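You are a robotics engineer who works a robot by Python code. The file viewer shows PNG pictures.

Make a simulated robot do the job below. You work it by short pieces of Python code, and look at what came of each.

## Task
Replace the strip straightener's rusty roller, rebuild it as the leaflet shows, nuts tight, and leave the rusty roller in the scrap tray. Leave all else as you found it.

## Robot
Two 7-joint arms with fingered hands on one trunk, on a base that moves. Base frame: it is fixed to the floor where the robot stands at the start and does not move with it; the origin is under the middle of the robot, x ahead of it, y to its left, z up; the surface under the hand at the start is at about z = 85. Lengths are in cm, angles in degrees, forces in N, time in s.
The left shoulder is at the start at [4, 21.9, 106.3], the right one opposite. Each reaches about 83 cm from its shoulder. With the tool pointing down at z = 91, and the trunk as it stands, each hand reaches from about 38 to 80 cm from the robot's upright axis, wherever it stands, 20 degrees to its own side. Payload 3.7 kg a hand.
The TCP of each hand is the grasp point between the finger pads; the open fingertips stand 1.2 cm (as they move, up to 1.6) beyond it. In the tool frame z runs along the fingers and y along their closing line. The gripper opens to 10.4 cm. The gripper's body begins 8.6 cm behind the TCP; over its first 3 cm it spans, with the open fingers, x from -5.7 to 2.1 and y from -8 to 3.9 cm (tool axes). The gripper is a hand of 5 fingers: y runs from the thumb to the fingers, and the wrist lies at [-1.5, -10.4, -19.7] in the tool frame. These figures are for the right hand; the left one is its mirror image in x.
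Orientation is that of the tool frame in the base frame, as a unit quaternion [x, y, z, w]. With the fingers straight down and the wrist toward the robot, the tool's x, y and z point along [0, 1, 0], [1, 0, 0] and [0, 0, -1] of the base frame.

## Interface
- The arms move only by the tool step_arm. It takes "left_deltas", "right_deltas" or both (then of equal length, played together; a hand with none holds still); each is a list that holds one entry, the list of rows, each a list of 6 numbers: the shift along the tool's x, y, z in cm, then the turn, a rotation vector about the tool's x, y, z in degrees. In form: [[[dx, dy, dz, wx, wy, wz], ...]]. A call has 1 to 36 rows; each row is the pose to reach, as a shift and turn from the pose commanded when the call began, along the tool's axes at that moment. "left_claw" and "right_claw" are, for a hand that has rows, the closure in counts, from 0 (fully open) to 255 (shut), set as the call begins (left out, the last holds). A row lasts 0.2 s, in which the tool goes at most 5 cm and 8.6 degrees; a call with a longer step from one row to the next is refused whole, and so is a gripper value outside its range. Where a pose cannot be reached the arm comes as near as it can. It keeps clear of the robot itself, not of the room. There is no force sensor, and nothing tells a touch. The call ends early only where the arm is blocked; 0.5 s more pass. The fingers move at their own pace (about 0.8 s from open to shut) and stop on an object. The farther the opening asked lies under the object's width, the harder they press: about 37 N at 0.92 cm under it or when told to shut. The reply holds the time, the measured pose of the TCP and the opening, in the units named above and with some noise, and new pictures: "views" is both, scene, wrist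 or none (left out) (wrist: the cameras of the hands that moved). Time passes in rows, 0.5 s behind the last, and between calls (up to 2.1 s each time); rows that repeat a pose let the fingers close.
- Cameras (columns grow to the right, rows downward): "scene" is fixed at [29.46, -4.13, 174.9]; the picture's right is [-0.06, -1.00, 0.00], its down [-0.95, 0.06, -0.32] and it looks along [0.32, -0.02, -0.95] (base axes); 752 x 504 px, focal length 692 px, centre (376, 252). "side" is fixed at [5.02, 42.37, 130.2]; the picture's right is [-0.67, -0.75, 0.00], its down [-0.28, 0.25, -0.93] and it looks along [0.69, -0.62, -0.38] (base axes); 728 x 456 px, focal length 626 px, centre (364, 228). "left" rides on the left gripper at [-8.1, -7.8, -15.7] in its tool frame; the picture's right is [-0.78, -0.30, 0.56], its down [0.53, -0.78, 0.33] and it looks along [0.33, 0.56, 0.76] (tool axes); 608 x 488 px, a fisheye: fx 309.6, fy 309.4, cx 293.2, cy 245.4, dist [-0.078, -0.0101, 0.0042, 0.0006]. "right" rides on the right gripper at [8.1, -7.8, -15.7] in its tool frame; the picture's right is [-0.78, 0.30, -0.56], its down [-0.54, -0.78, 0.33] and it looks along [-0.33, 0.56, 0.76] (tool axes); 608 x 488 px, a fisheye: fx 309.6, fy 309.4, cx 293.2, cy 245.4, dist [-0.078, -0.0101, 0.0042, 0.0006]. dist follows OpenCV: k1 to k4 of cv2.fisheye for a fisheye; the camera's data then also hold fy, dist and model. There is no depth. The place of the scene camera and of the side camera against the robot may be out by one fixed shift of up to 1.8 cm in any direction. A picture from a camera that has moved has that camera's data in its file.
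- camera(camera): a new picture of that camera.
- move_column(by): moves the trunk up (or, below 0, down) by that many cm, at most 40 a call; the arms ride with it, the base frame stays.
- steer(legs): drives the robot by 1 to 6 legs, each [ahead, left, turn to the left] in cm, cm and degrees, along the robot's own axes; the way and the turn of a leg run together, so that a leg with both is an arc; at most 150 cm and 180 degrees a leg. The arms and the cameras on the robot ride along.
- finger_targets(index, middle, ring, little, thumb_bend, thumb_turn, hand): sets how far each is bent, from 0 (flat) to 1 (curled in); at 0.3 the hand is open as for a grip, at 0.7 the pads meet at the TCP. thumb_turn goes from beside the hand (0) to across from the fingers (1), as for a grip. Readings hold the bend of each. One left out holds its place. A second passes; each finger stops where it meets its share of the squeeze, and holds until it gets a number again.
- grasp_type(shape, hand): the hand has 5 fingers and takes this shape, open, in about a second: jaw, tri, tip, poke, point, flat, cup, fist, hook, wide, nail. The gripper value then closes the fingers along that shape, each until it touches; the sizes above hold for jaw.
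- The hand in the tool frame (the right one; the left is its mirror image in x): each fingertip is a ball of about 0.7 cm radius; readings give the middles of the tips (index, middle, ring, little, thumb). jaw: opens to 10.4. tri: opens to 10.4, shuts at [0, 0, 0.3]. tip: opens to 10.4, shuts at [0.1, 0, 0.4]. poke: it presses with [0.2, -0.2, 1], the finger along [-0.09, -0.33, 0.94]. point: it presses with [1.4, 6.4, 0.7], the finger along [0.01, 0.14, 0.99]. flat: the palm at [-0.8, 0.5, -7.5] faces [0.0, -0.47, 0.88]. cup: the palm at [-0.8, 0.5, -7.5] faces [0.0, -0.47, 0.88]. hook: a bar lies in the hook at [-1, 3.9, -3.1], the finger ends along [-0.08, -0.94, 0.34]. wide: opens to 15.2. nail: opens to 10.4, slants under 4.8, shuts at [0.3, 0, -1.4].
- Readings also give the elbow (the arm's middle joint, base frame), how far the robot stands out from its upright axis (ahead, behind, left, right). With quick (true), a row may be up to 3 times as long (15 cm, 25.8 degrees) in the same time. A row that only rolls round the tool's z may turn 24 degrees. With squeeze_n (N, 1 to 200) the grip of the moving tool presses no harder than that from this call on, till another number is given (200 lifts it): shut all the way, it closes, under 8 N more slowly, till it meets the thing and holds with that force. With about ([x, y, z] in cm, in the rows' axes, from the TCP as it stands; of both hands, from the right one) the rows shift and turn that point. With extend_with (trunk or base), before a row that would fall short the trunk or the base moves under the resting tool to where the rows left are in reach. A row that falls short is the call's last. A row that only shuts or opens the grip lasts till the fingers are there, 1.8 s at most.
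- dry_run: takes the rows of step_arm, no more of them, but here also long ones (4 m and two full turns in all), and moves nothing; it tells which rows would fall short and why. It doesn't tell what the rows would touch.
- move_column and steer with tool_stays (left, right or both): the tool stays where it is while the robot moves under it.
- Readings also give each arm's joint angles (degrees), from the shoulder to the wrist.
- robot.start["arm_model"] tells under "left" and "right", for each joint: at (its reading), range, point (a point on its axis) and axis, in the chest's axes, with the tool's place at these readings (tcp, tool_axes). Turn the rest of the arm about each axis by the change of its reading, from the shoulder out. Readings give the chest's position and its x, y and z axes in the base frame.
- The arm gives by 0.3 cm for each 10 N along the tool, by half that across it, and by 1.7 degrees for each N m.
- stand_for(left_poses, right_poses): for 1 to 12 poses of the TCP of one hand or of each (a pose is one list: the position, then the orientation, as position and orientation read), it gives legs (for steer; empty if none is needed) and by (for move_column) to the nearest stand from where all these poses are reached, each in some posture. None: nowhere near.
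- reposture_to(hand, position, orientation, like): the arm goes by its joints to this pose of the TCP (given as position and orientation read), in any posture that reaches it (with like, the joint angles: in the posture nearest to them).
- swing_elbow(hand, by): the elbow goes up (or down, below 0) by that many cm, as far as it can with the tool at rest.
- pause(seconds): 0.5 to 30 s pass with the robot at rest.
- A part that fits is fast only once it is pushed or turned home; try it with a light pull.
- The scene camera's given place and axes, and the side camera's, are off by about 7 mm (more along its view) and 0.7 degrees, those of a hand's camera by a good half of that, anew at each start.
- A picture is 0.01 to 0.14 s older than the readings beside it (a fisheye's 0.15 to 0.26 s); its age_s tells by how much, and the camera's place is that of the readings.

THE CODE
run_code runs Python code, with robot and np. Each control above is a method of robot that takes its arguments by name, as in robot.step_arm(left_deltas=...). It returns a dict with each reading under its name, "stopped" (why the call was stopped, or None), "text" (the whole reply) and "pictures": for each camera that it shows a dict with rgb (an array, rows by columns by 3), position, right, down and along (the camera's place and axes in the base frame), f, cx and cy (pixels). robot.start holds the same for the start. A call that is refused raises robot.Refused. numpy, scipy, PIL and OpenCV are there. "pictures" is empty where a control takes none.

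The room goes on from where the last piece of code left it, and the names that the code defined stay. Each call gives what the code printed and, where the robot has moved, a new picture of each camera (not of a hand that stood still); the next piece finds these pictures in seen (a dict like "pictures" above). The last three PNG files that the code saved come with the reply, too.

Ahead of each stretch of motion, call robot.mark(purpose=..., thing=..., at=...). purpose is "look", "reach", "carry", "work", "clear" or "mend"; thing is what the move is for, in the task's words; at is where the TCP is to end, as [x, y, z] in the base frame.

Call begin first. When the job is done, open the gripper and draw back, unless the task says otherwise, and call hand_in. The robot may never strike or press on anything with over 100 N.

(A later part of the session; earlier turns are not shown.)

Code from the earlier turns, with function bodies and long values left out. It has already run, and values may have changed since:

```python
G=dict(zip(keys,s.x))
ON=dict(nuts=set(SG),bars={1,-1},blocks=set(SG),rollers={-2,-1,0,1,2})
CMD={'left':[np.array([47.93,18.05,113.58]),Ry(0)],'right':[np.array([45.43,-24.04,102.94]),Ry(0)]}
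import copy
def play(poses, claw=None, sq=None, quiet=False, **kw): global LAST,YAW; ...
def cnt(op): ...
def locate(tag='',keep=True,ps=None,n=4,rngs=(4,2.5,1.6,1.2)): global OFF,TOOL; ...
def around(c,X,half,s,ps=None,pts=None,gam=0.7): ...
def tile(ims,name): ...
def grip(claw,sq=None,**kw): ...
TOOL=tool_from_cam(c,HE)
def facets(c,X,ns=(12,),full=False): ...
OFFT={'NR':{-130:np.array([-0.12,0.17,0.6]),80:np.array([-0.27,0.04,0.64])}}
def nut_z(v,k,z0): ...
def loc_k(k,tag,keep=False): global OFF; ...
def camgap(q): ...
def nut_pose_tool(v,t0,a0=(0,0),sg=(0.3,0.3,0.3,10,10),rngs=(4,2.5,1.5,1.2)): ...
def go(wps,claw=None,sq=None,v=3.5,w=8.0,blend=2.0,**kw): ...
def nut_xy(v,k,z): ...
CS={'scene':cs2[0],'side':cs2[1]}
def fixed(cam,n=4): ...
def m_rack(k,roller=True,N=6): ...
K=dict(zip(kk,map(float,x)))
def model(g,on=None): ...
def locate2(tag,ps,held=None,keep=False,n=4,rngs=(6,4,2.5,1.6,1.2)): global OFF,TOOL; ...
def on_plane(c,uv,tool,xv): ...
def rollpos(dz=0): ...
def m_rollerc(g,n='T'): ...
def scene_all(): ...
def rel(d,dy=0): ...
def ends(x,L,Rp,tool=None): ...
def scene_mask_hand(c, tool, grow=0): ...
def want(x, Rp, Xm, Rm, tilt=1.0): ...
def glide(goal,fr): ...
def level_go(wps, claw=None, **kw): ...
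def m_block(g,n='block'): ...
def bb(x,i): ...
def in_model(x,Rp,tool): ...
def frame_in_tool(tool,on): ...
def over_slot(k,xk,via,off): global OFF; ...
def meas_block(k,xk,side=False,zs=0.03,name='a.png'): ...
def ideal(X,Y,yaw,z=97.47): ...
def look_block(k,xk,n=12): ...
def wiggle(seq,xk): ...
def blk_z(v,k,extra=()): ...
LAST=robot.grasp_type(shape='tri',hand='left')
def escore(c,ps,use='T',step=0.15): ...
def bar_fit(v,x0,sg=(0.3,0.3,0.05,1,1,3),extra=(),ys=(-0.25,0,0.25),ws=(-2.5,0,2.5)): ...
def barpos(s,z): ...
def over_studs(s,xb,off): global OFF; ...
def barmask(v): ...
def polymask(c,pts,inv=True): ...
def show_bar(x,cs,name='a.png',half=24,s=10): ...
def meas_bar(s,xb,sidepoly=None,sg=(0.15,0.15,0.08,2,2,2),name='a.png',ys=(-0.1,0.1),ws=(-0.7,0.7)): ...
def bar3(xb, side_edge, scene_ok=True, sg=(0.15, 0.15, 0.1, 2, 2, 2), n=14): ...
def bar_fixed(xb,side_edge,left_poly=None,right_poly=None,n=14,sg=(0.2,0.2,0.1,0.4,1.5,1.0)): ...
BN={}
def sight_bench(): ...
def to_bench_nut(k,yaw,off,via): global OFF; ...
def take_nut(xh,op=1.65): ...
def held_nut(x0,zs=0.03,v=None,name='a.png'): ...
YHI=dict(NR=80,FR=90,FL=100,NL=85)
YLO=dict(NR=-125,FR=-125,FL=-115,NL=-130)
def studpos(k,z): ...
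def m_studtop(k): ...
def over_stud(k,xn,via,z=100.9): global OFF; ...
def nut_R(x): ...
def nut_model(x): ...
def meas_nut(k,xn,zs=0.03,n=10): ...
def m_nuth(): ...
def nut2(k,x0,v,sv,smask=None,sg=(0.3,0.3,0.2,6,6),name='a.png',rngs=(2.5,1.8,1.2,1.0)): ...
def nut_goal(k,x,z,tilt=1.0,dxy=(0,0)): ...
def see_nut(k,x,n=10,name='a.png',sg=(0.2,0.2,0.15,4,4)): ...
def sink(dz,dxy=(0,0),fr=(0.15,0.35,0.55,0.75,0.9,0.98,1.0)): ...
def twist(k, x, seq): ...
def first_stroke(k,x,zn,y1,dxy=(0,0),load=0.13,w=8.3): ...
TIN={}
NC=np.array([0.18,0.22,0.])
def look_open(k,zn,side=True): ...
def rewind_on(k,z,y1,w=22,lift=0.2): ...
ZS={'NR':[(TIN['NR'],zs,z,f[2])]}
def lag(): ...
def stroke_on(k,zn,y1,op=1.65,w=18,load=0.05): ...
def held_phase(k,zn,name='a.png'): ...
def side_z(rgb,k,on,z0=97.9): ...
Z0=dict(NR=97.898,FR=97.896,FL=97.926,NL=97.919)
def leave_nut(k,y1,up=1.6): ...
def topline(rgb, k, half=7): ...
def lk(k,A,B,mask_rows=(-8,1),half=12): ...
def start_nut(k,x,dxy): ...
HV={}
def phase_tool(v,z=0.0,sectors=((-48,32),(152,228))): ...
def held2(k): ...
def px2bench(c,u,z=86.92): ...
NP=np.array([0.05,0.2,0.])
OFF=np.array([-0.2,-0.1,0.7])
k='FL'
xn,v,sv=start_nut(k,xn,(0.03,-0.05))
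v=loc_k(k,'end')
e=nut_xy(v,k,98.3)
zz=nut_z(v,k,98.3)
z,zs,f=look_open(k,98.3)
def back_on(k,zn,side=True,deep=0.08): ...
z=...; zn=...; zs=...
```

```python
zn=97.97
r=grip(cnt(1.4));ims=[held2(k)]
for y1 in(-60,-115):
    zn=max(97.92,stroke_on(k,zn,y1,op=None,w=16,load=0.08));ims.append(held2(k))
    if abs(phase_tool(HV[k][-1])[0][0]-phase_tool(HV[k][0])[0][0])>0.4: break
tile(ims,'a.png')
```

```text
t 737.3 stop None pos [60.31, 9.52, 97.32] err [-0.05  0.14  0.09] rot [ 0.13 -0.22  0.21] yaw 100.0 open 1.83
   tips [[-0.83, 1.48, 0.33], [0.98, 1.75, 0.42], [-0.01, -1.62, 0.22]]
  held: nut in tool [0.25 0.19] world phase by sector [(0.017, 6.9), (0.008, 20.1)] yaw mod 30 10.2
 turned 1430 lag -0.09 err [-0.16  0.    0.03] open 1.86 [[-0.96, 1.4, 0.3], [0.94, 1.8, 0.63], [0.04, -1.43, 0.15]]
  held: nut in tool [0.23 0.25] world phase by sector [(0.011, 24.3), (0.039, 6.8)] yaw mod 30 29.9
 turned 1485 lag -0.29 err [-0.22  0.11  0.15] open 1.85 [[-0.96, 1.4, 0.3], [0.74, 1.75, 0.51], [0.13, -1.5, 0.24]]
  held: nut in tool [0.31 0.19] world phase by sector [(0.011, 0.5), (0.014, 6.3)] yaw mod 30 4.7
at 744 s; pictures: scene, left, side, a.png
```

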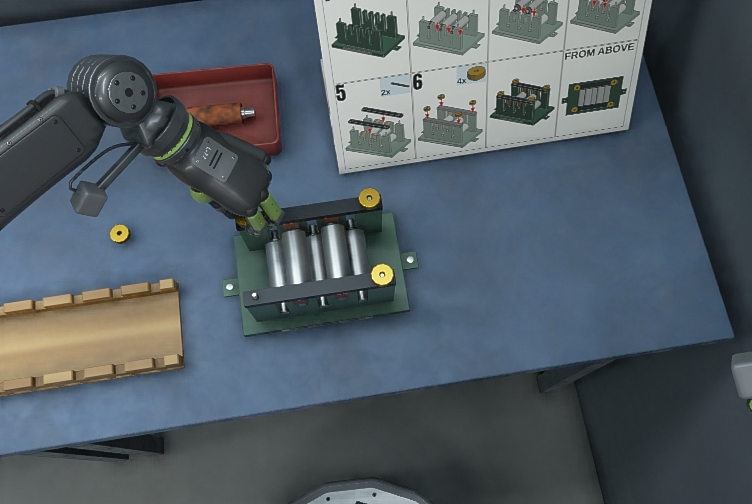

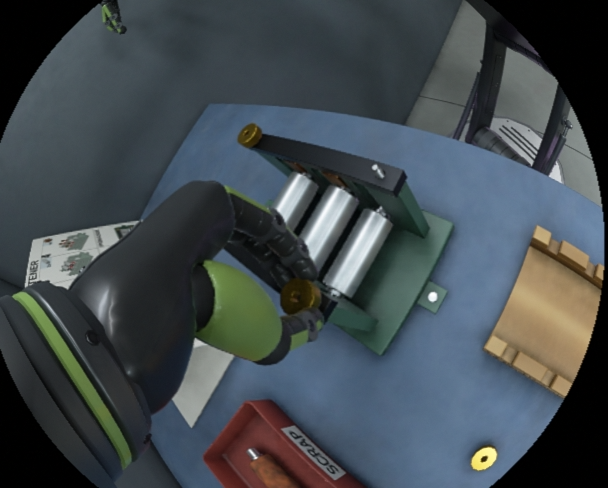

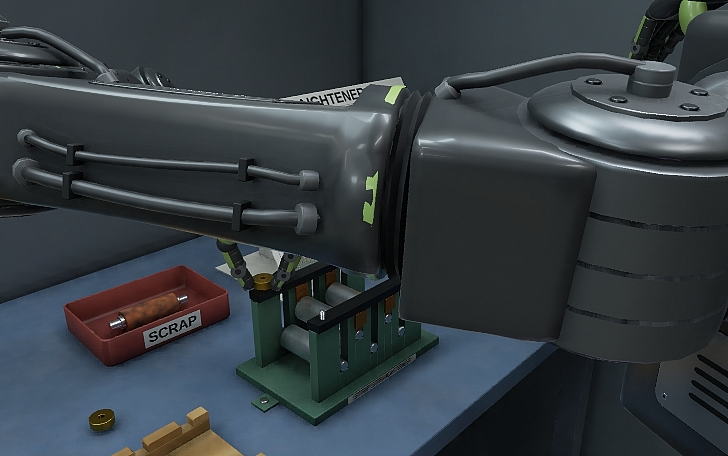

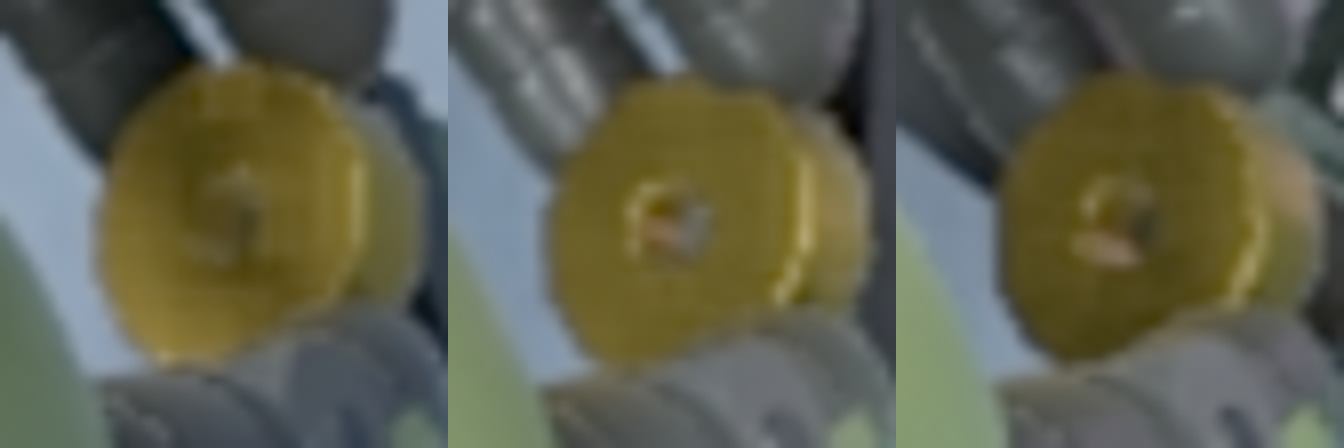

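```python
def finish(k,y0,ys):
    r=play(rewind_on(k,97.8,y0),cnt(4.0))
    v=loc_k(k,'open');e=nut_xy(v,k,97.9);sv=fixed('side',12);on=copy.deepcopy(ON);on['nuts']|={k}
    print('side',side_z(sv['rgb'],k,on),facets(v['fit'],e),'nut in tool',((e-TOOL[0])@TOOL[1]).round(2))
    r=grip(cnt(1.3));ims=[held2(k)];x0=phase_tool(HV[k][-1])[0][0]
    for y1 in ys:
        stroke_on(k,97.83,y1,op=None,w=15,load=0.0);ims.append(held2(k))
        if abs(phase_tool(HV[k][-1])[0][0]-x0)>0.35: break
    tile(ims,'a.png')
finish(k,35,(-15,-50,-85))
```

```text
t 747.8 stop None pos [59.94, 9.56, 97.28] err [-0.13  0.29  0.06] rot [-0.   -0.26 -0.03] yaw 35.0 open 4.09
open tool [59.8   9.29 97.8 ] OFF [-0.27  0.02  0.58] rot [0.09 0.05 0.05] -read [-0.14 -0.27  0.52] sd 0.023
side [97.923, 97.923, 97.923] [(12, 0.007, 0.1)] nut in tool [ 0.14  0.21 -0.1 ]
t 749.1 stop None pos [60.07, 9.44, 97.26] err [-0.    0.17  0.04] rot [-0.   -0.26 -0.03] yaw 35.0 open 1.69
   tips [[-1.05, 1.45, 0.39], [0.9, 1.85, 0.4], [-0.08, -1.61, 0.17]]
  held: nut in tool [0.25 0.32] world phase by sector [(0.013, 3.5), (0.013, 29.6)] yaw mod 30 5.0
 turned 1535 lag 0.21 err [-0.18  0.1   0.08] open 1.83 [[-0.89, 1.51, 0.37], [0.98, 1.66, 0.51], [-0.29, -1.51, 0.21]]
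  held: nut in tool [0.24 0.23] world phase by sector [(0.014, 12.2), (0.021, 0.4)] yaw mod 30 15.2
 turned 1570 lag 0.39 err [-0.21 -0.01 -0.  ] open 1.75 [[-0.93, 1.44, 0.4], [0.98, 1.66, 0.51], [-0.29, -1.51, 0.21]]
  held: nut in tool [0.3  0.28] world phase by sector [(0.012, 15.3), (0.029, 21.1)] yaw mod 30 10.4
 turned 1605 lag 0.62 err [0.33 0.16 0.15] open 1.67 [[-0.85, 1.72, 0.38], [0.91, 1.46, 0.3], [0.68, -1.33, 0.16]]
  held: nut in tool [-0.31  0.16] world phase by sector [(0.039, 19.3), (0.047, 17.9)] yaw mod 30 5.6
at 755 s; pictures: scene, left, side, a.png
```

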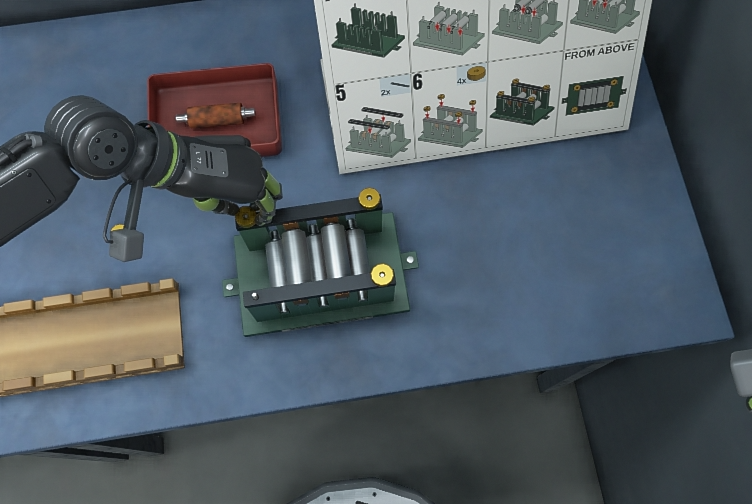

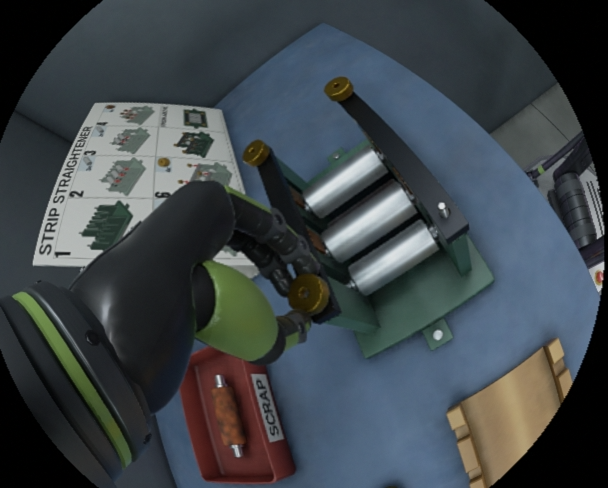

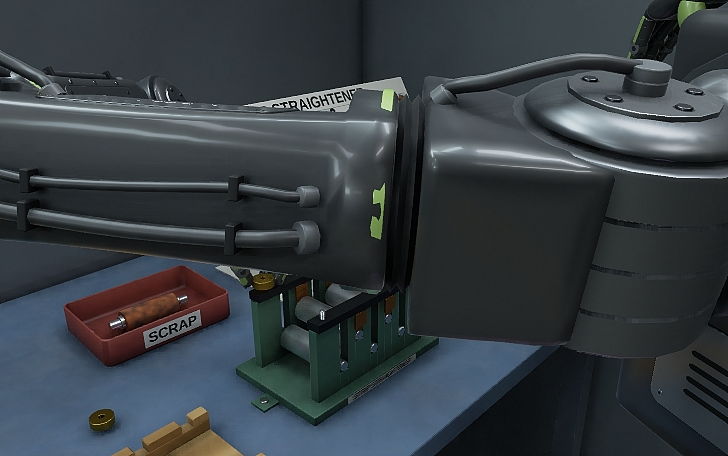

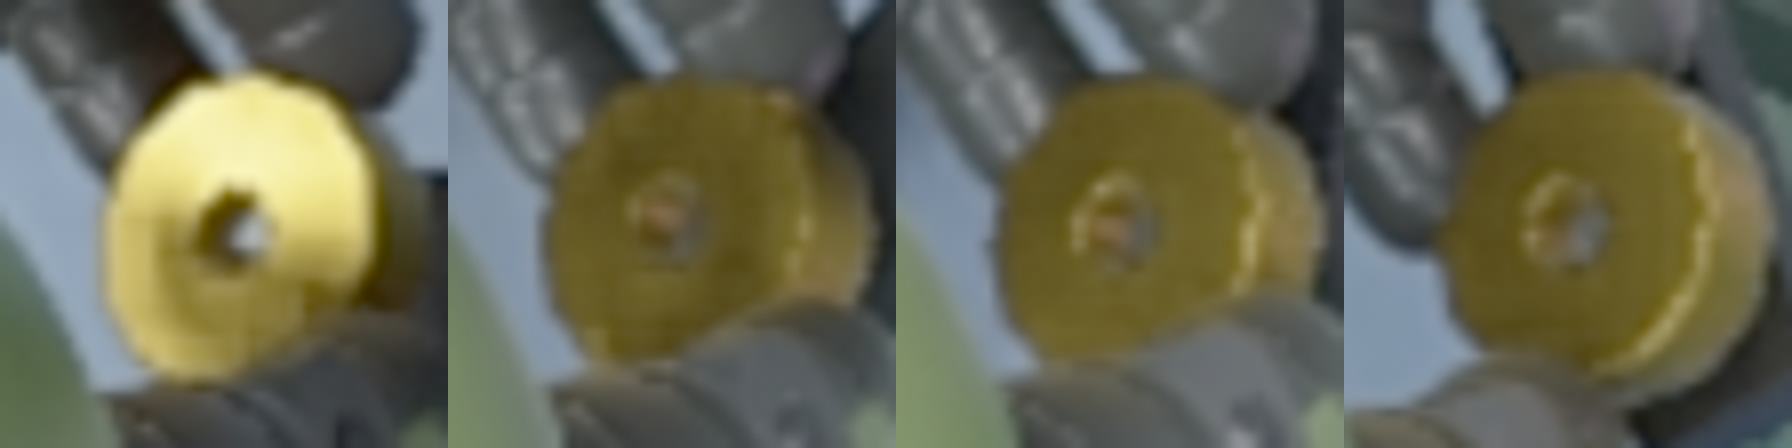

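```python
finish(k,30,(-12,))
```

```text
t 758.1 stop None pos [59.93, 9.38, 97.31] err [-0.11  0.1   0.09] rot [ 0.08 -0.31  0.16] yaw 30.0 open 4.0
open tool [59.8   9.35 97.86] OFF [-0.24  0.07  0.63] rot [ 0.13 -0.11 -0.14] -read [-0.13 -0.03  0.55] sd 0.024
side [97.924, 97.924, 97.924] [(12, 0.0085, 14.9)] nut in tool [ 0.09  0.16 -0.04]
t 759.4 stop None pos [60.14, 9.42, 97.16] err [ 0.1   0.14 -0.06] rot [ 0.14 -0.21 -0.  ] yaw 30.0 open 1.69
   tips [[-0.86, 1.51, 0.37], [1.05, 1.66, 0.38], [0.04, -1.55, 0.3]]
  held: nut in tool [0.15 0.23] world phase by sector [(0.018, 8.6), (0.017, 12.8)] yaw mod 30 30.0
 turned 1647 lag 0.55 err [0.01 0.17 0.23] open 1.8 [[-0.86, 1.51, 0.37], [0.86, 1.64, 0.37], [-0.57, -1.51, 0.21]]
  held: nut in tool [0.13 0.29] world phase by sector [(0.026, 15.0), (0.035, 3.6)] yaw mod 30 18.6
at 761 s; pictures: scene, left, side, a.png
```

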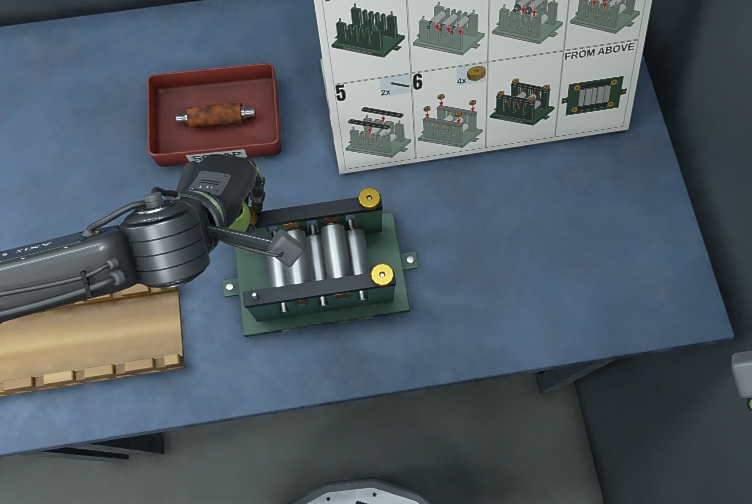

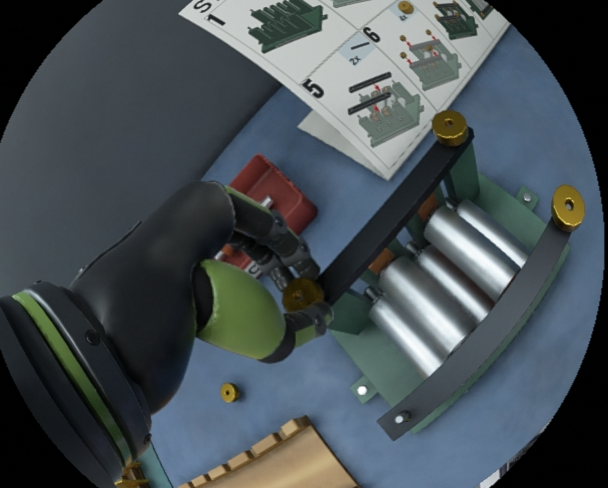

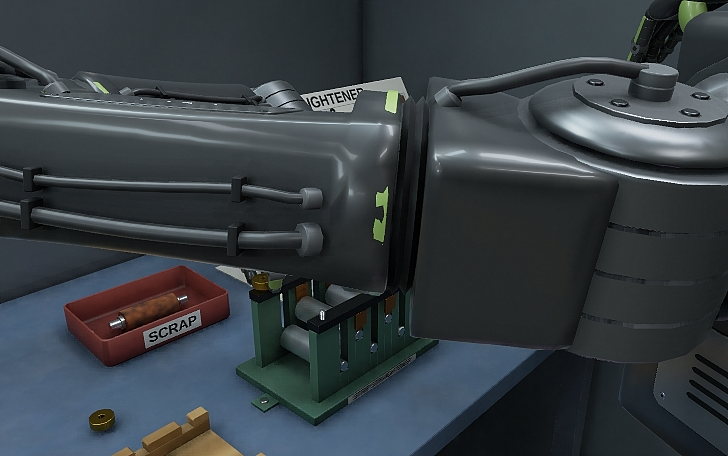

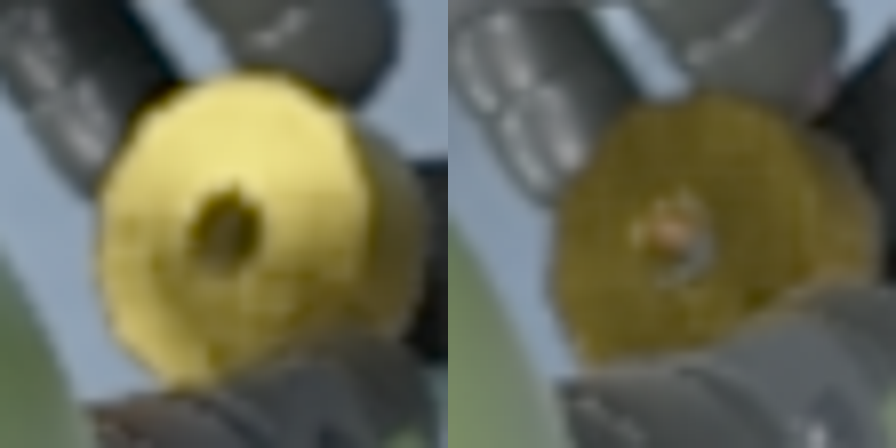

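```python
leave_nut('FL',-12)
ON['nuts']=set(ON['nuts'])|{'FL'}
v=locate('chk',False,n=10)
for kk in('NR','FR','FL'): print(kk,facets(v['fit'],nut_xy(v,kk,97.9)))
```

```text
t 764.3 stop None pos [59.75, 9.55, 98.83] err [-0.11  0.13  0.  ] rot [ 0.14 -0.18  0.3 ] yaw -12.0 open 4.01
left tool [59.61  9.49 99.44] OFF [-0.25  0.07  0.61] rot [ 0.05 -0.1   0.25] -read [-0.14 -0.06  0.61] sd 0.029
side z [97.93, 97.938, 97.939] orig 97.926 hand z 97.988 [(12, 0.0111, 12.2)]
chk tool [59.6   9.5  99.43] OFF [-0.26  0.08  0.61] rot [-0.   -0.14  0.26] -read [-0.15 -0.05  0.6 ] sd 0.028
NR [(12, 0.0128, 19.1)]
FR [(12, 0.024, 4.2)]
FL [(12, 0.0115, 12.2)]
at 764 s; pictures: scene, left, side, a.png
```

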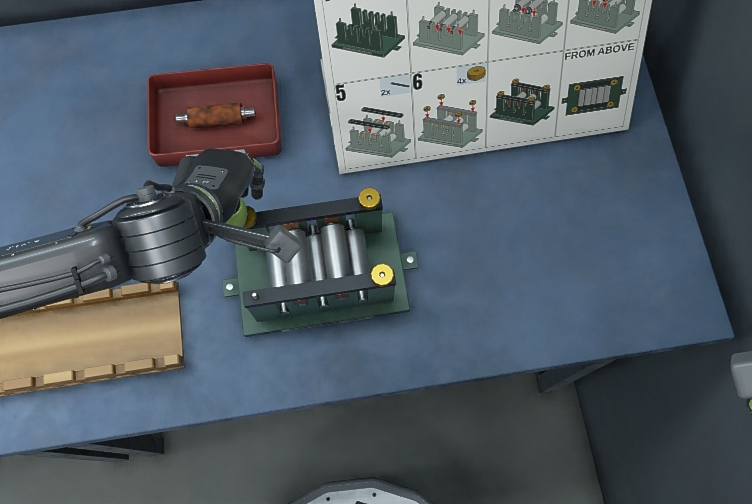

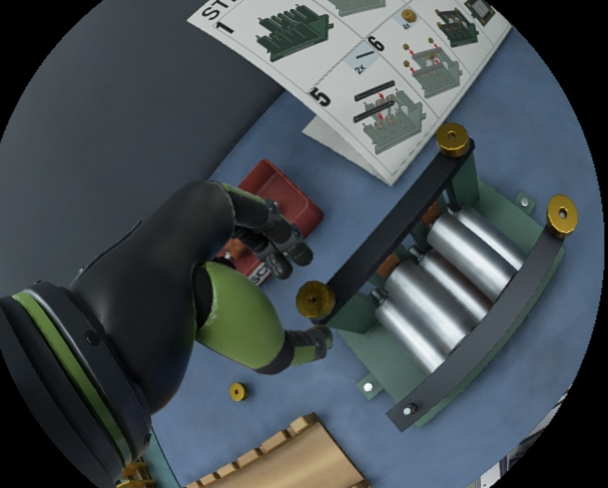

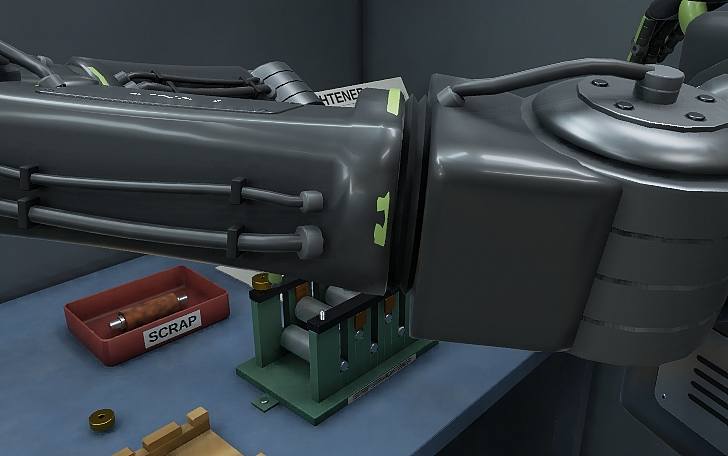

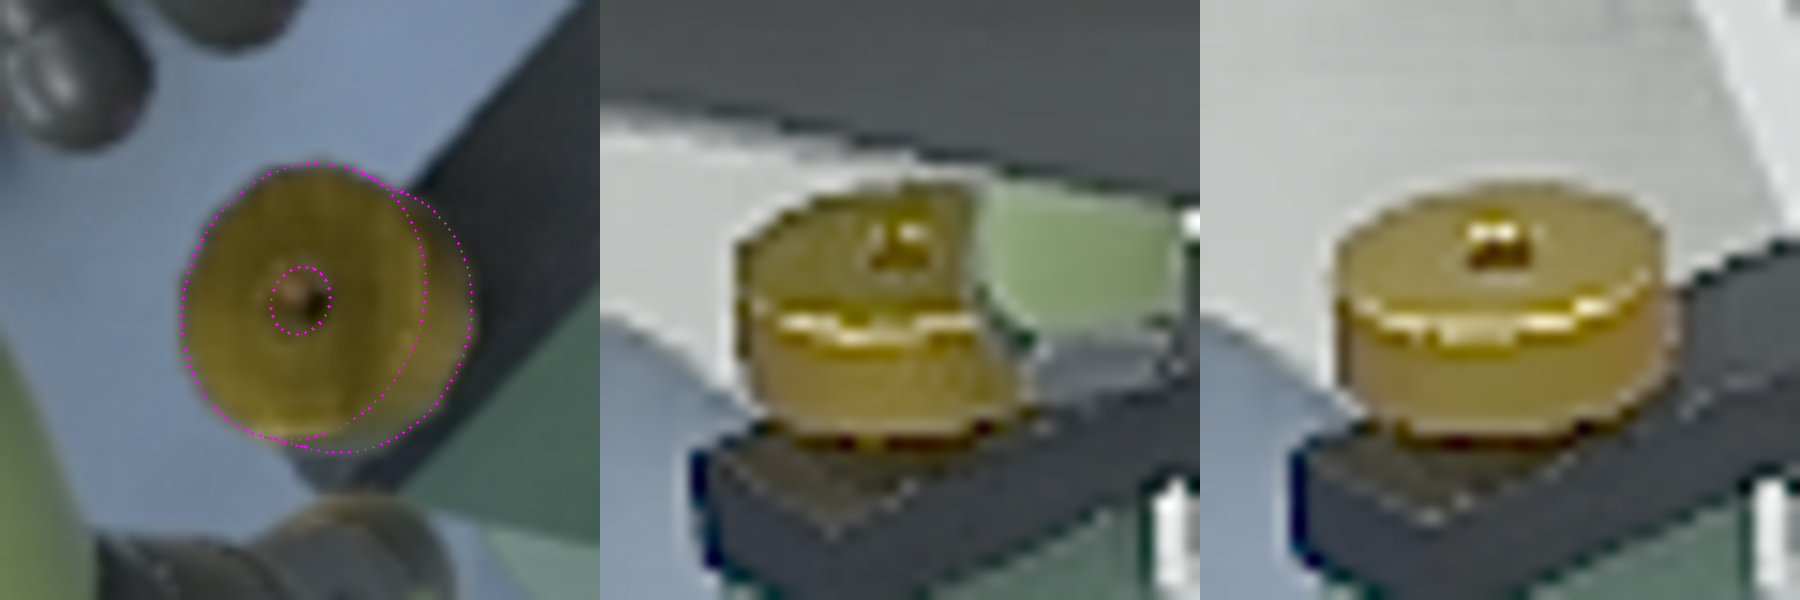

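```python
NC_=NC.copy();NC=NP.copy()
xh=to_bench_nut('NL',-12,[-0.28,-0.35,0.98],[(np.array([61.5,19,99.5]),-12)]);NC=NC_
v=locate2('bench',model(G)+m_rack(K,roller=False),n=8);z=TOOL[0][2]-86.92
x,s,c,ps=nut_pose_tool(v,np.r_[xh[:2],z],sg=(0.3,0.3,0.02,0.4,0.4));print(x.round(2),((BN['NL']-TOOL[0])@TOOL[1]).round(2));xh=x
```

```text
t 767.1 stop None pos [62.82, 28.92, 88.12] err [-0.02  0.21  0.18] rot [-0.02 -0.16  0.3 ] yaw -12.0 open 4.01
[30.19, 47.47, 119.64]
nut in tool [-0.23  0.08  1.75 -0.24  0.44] free z [-0.25  0.05  1.68 -0.14  0.36] 2.24
bench tool [62.78 28.48 88.86] OFF [-0.07 -0.23  0.92] rot [0.2  0.06 0.13] -read [-0.04 -0.44  0.74] sd 0.033
[-0.16  0.16  1.92 -0.35  0.47] [-0.12  0.02  1.94]
at 767 s; pictures: scene, left, side, a.png
```

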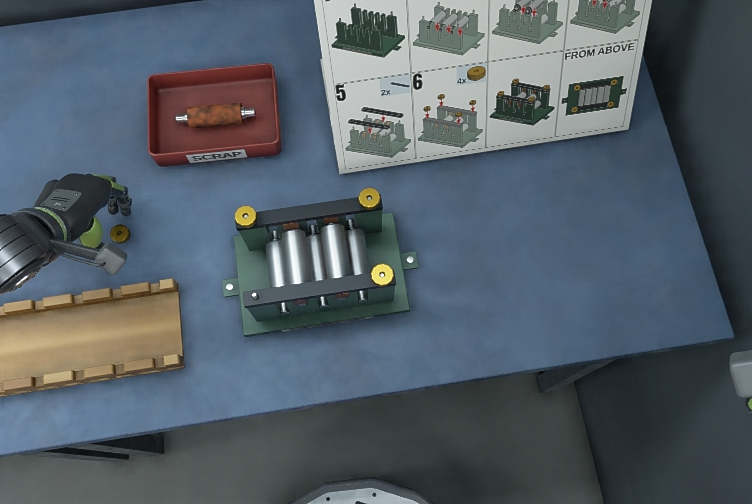

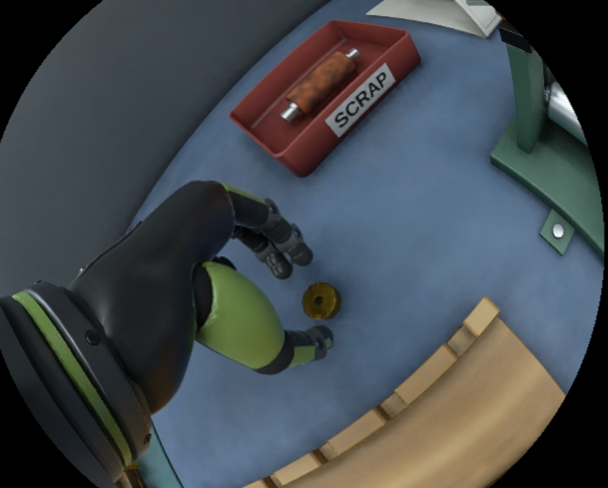

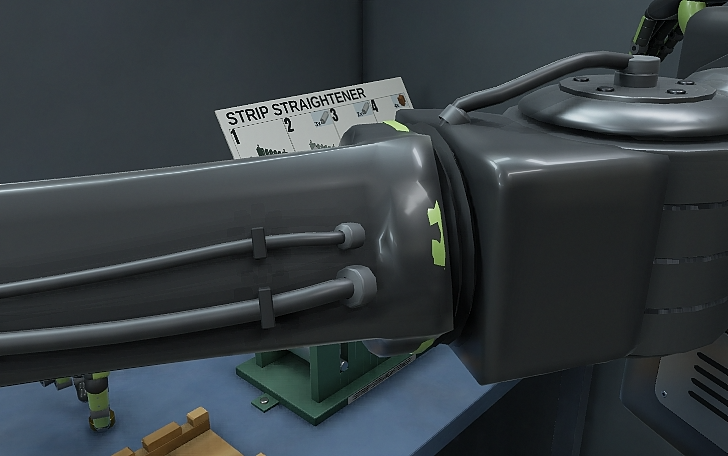

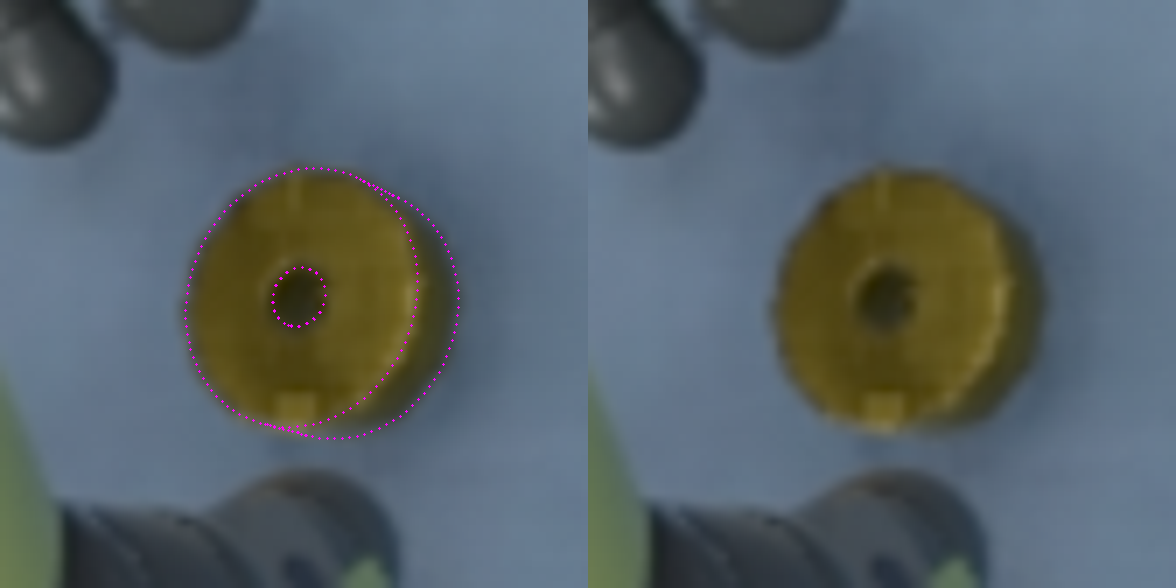

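```python
r=go([rel(xh[:3]-np.r_[0.04,0.22,-0.1])],v=1.2)
v=locate2('bench',model(G)+m_rack(K,roller=False),n=8);z=TOOL[0][2]-86.92
x,s,c,ps=nut_pose_tool(v,np.r_[0.05,0.22,z],sg=(0.3,0.3,0.02,0.4,0.4));print(x.round(2))
assert abs(x[0]-0.05)<0.2 and abs(x[1]-0.22)<0.25 and z<0.07
r=grip(cnt(2.3));r=grip(cnt(1.7))
v=locate2('bench',model(G)+m_rack(K,roller=False),n=8);z=TOOL[0][2]-86.92
xn=held_nut(np.r_[0.1,0.25,z,0,0],v=v)
```

```text
t 768.3 stop None pos [62.66, 28.74, 86.12] err [-0.08  0.22  0.2 ] rot [0.  0.  0.3] yaw -12.0 open 4.01
bench tool [62.51 28.15 87.04] OFF [-0.23 -0.37  1.12] rot [0.25 0.4  0.14] -read [-0.15 -0.59  0.92] sd 0.032
[ 0.25  0.34  0.11 -0.17  0.43]
Traceback (most recent call last):
  File "code177", line 4, in <module>
    assert abs(x[0]-0.05)<0.2 and abs(x[1]-0.22)<0.25 and z<0.07
           ^^^^^^^^^^^^^^^^^^^^^^^^^^^^^^^^^^^^^^^^^^^^^^^^^^^^^
AssertionError
at 768 s; pictures: scene, left, side
```

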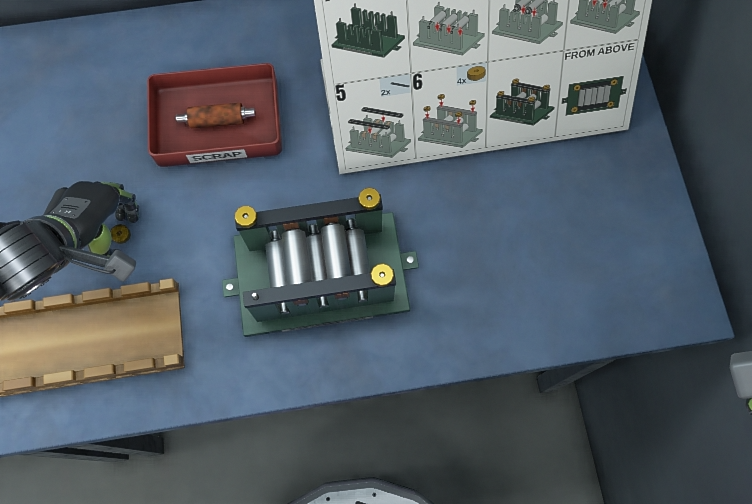

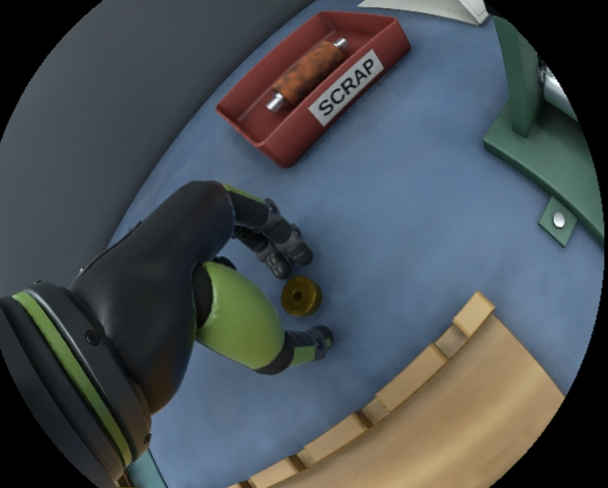

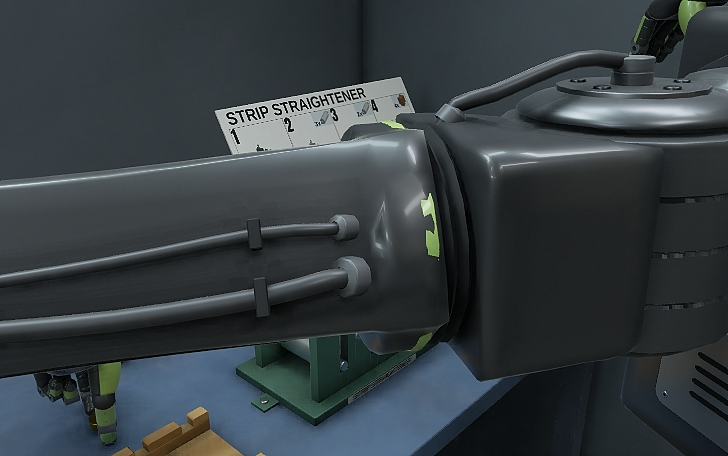

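```python
r=play([rel([0.08,0.02,0.04])],cnt(2.9),quiet=True)
r=grip(cnt(2.3));r=grip(cnt(1.7))
xn=held_nut(np.r_[0.1,0.25,-0.05,0,0])
```

```text
t 770.3 stop None pos [62.64, 28.7, 86.22] err [-0.14  0.1   0.34] rot [-0.02 -0.16  0.3 ] yaw -12.0 open 2.22
   tips [[-0.85, 1.81, 0.23], [0.96, 1.81, 0.27], [-0.11, -1.55, 0.25]]
t 771.0 stop None pos [62.62, 28.7, 86.22] err [-0.16  0.1   0.34] rot [-0.02 -0.16  0.3 ] yaw -12.0 open 2.11
   tips [[-0.87, 1.61, 0.28], [0.89, 1.7, 0.27], [0.08, -1.56, 0.15]]
held nut [ 0.16  0.39 -0.06 -2.09  2.24] sd [0.02 0.02 0.03 1.67 0.99] free z [ 0.12  0.35 -0.14 -2.38  1.9 ] 2.04
at 771 s; pictures: scene, left, side, a.png
```

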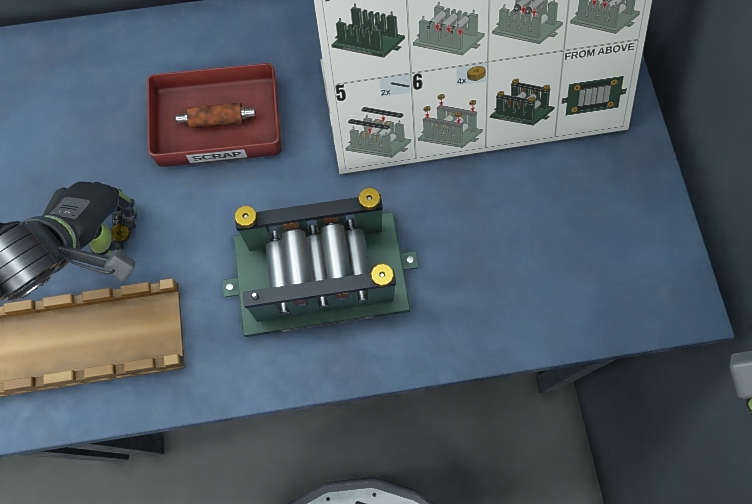

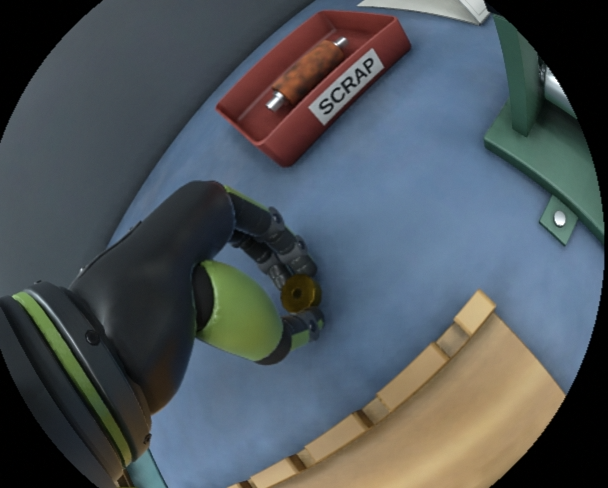

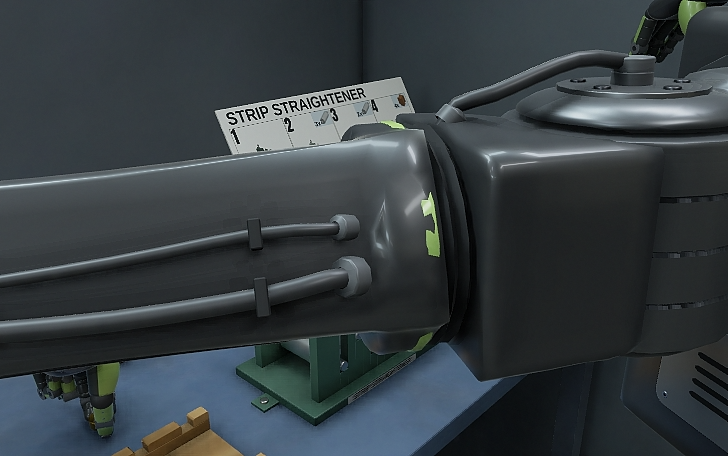

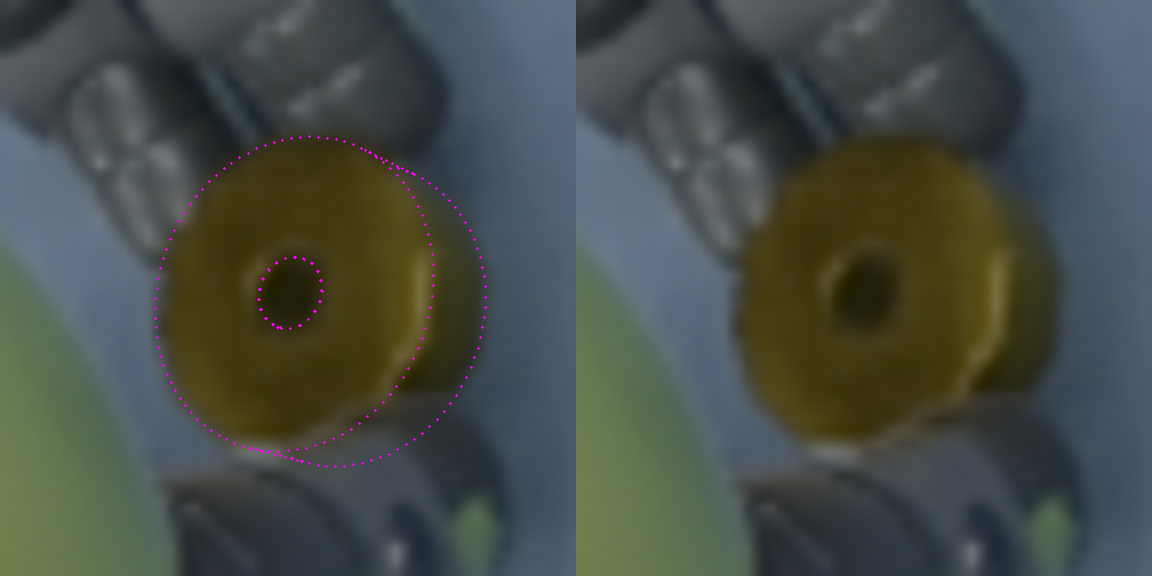

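```python
k='NL';xn=np.array([0.08,0.2,-0.12,0,0]);OFFT['NL']={-130:np.array([-0.03,0.0,0.62]),85:np.array([-0.15,-0.12,0.62])}
over_stud(k,xn,[(np.array([57,20,101.]),25)],z=100.0)
xn,v,sv=meas_nut(k,xn);xn=nut2(k,xn,v,sv,name='b.png')
```

```text
t 775.5 stop None pos [50.39, 8.66, 99.54] err [-0.11  0.18  0.18] rot [ 0.23 -0.01 -0.04] yaw 85.0 open 1.98
[44.36, 24.51, 132.72] [[-0.88, 1.61, 0.45], [0.89, 1.7, 0.27], [2.51, -0.5, -6.54], [3.72, -0.6, -7.13], [0.02, -1.52, 0.31]]
nut tool [ 50.47   8.31 100.02] OFF [-0.03 -0.17  0.66] rot [ 0.47  0.05 -0.03] -read [ 0.08 -0.35  0.48] sd 0.026
held nut [ 0.05  0.24 -0.13  0.39  1.92] sd [0.02 0.02 0.03 1.34 0.74] free z [ 0.01  0.2  -0.2   1.09  1.88] 2.1
  top [ 1.6000e-01 -3.0000e-02  1.0015e+02] bottom [ 1.100e-01 -2.000e-02  9.881e+01] axis [ 0.034 -0.008  0.999]
nut [ 0.05  0.27 -0.11 -0.64  2.28] sd [0.   0.01 0.01 0.68 0.41] top [0.15, -0.0, 100.13] bottom [0.1, 0.04, 98.79] axis [ 0.037 -0.027  0.999]
at 776 s; pictures: scene, left, side, a.png, b.png
```

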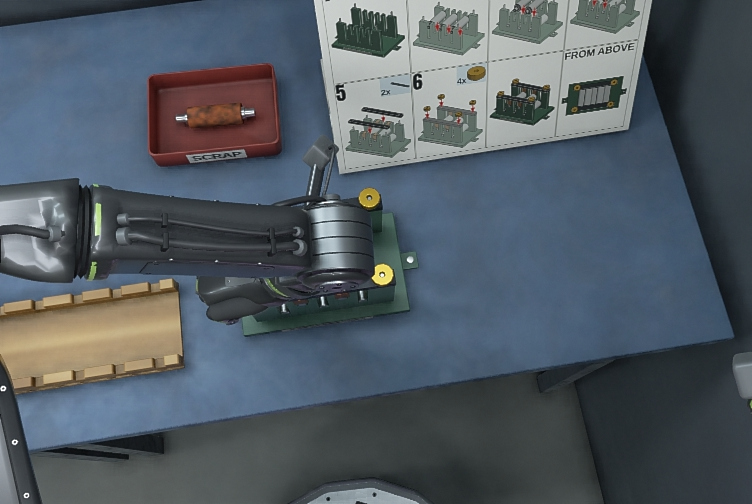

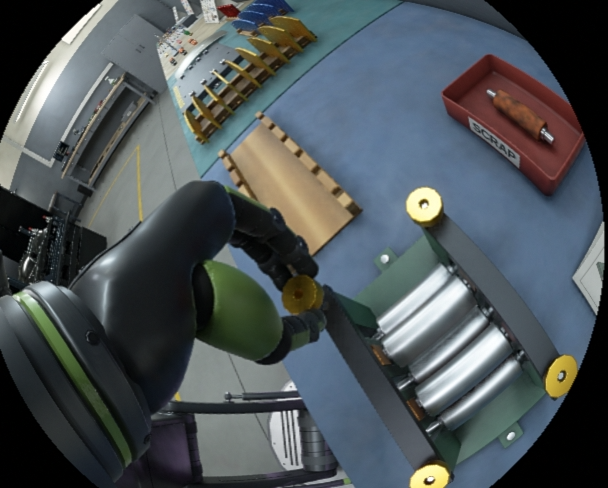

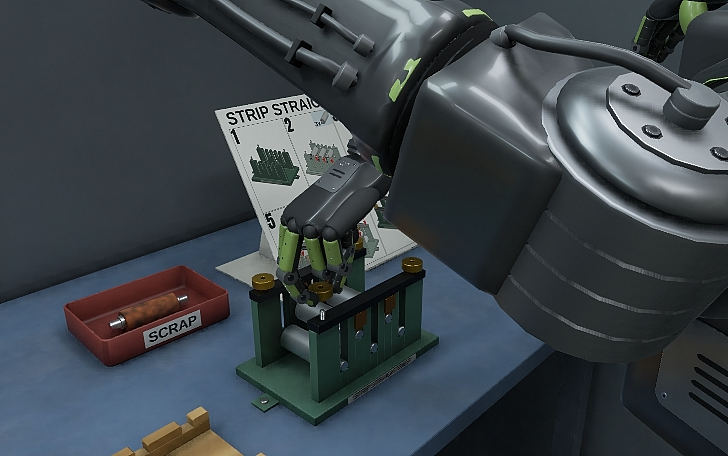

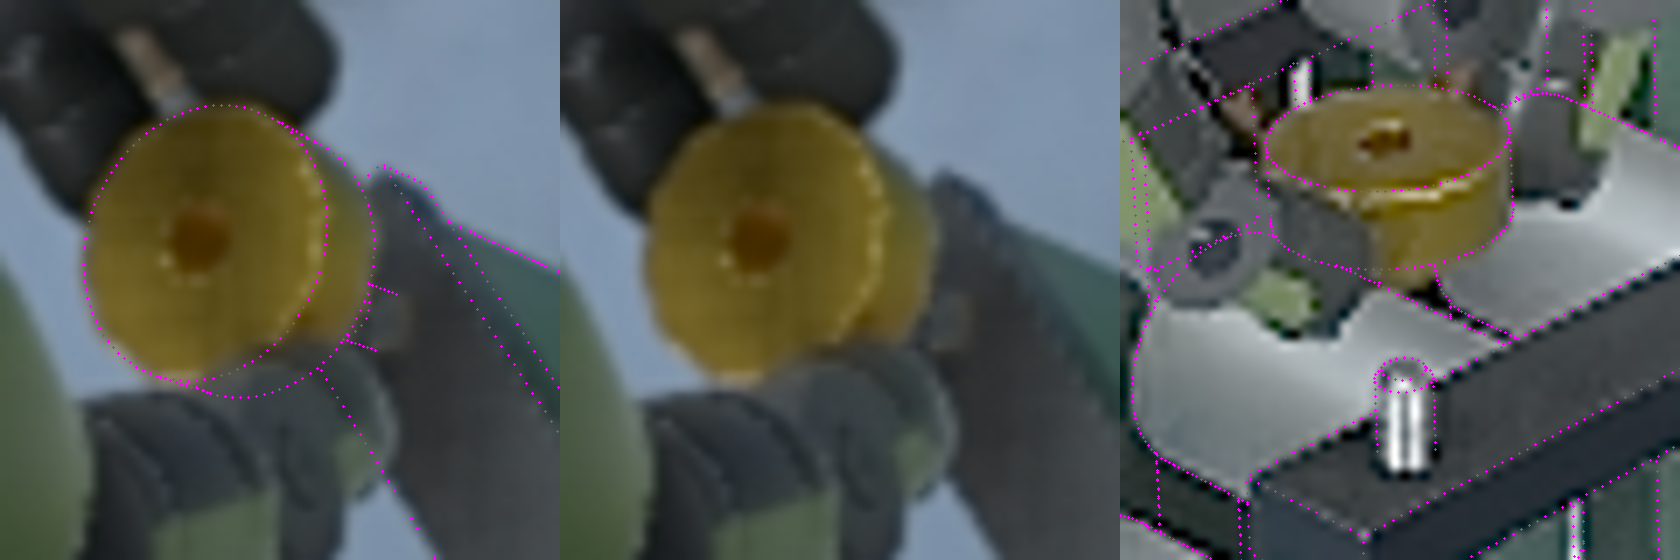

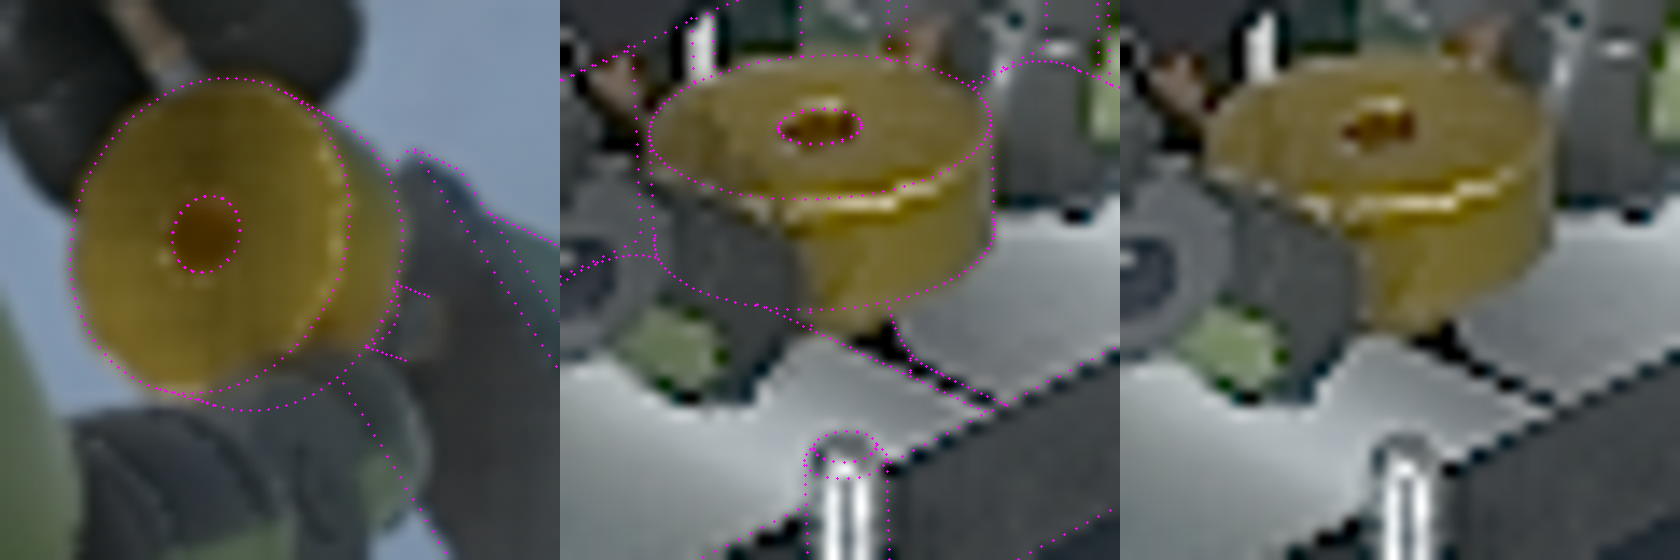

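```python
on=copy.deepcopy(ON)
print('NR',side_z(sv['rgb'],'NR',on),'FL',side_z(sv['rgb'],'FL',on),Z0,lk('NR',CS['side']['rgb'],sv['rgb'],(-8,10),10),lk('FL',CS['side']['rgb'],sv['rgb'],(-8,10),10))
tile([around(sv,studpos('NR',97.5),16,20,gam=0.5),around(CS['side'],studpos('NR',97.5),16,20,gam=0.5)],'c.png')
goal=nut_goal(k,xn,99.03,0.0);print(goal[0]-CMD['left'][0])
r=play(glide(goal,(0.35,0.75,0.96,1.0)))
xn,v,sv=see_nut(k,xn,n=14)
```

```text
NR [97.898, 97.898, 97.898] FL [97.922, 97.922, 97.922] {'NR': 97.898, 'FR': 97.896, 'FL': 97.926, 'NL': 97.919} [ 0.954  0.04  -0.   ] [0.988 0.02  0.1  ]
[-0.10054616 -0.04529784 -1.10639136]
t 776.7 stop None pos [50.17, 8.57, 98.37] err [-0.23  0.14  0.12] rot [ 0.23 -0.01 -0.04] yaw 85.0 open 1.98
nut tool [50.33  8.32 98.87] OFF [-0.07 -0.11  0.61] rot [ 0.44  0.12 -0.03] -read [ 0.16 -0.25  0.5 ] sd 0.024
nut [ 0.04  0.24 -0.13 -0.94 -1.15] sd [0.   0.01 0.01 0.63 0.39] top [0.02, 0.0, 99.0] bottom [0.05, 0.03, 97.65] axis [-0.021 -0.02   1.   ]
at 777 s; pictures: scene, left, side, c.png, a.png
```

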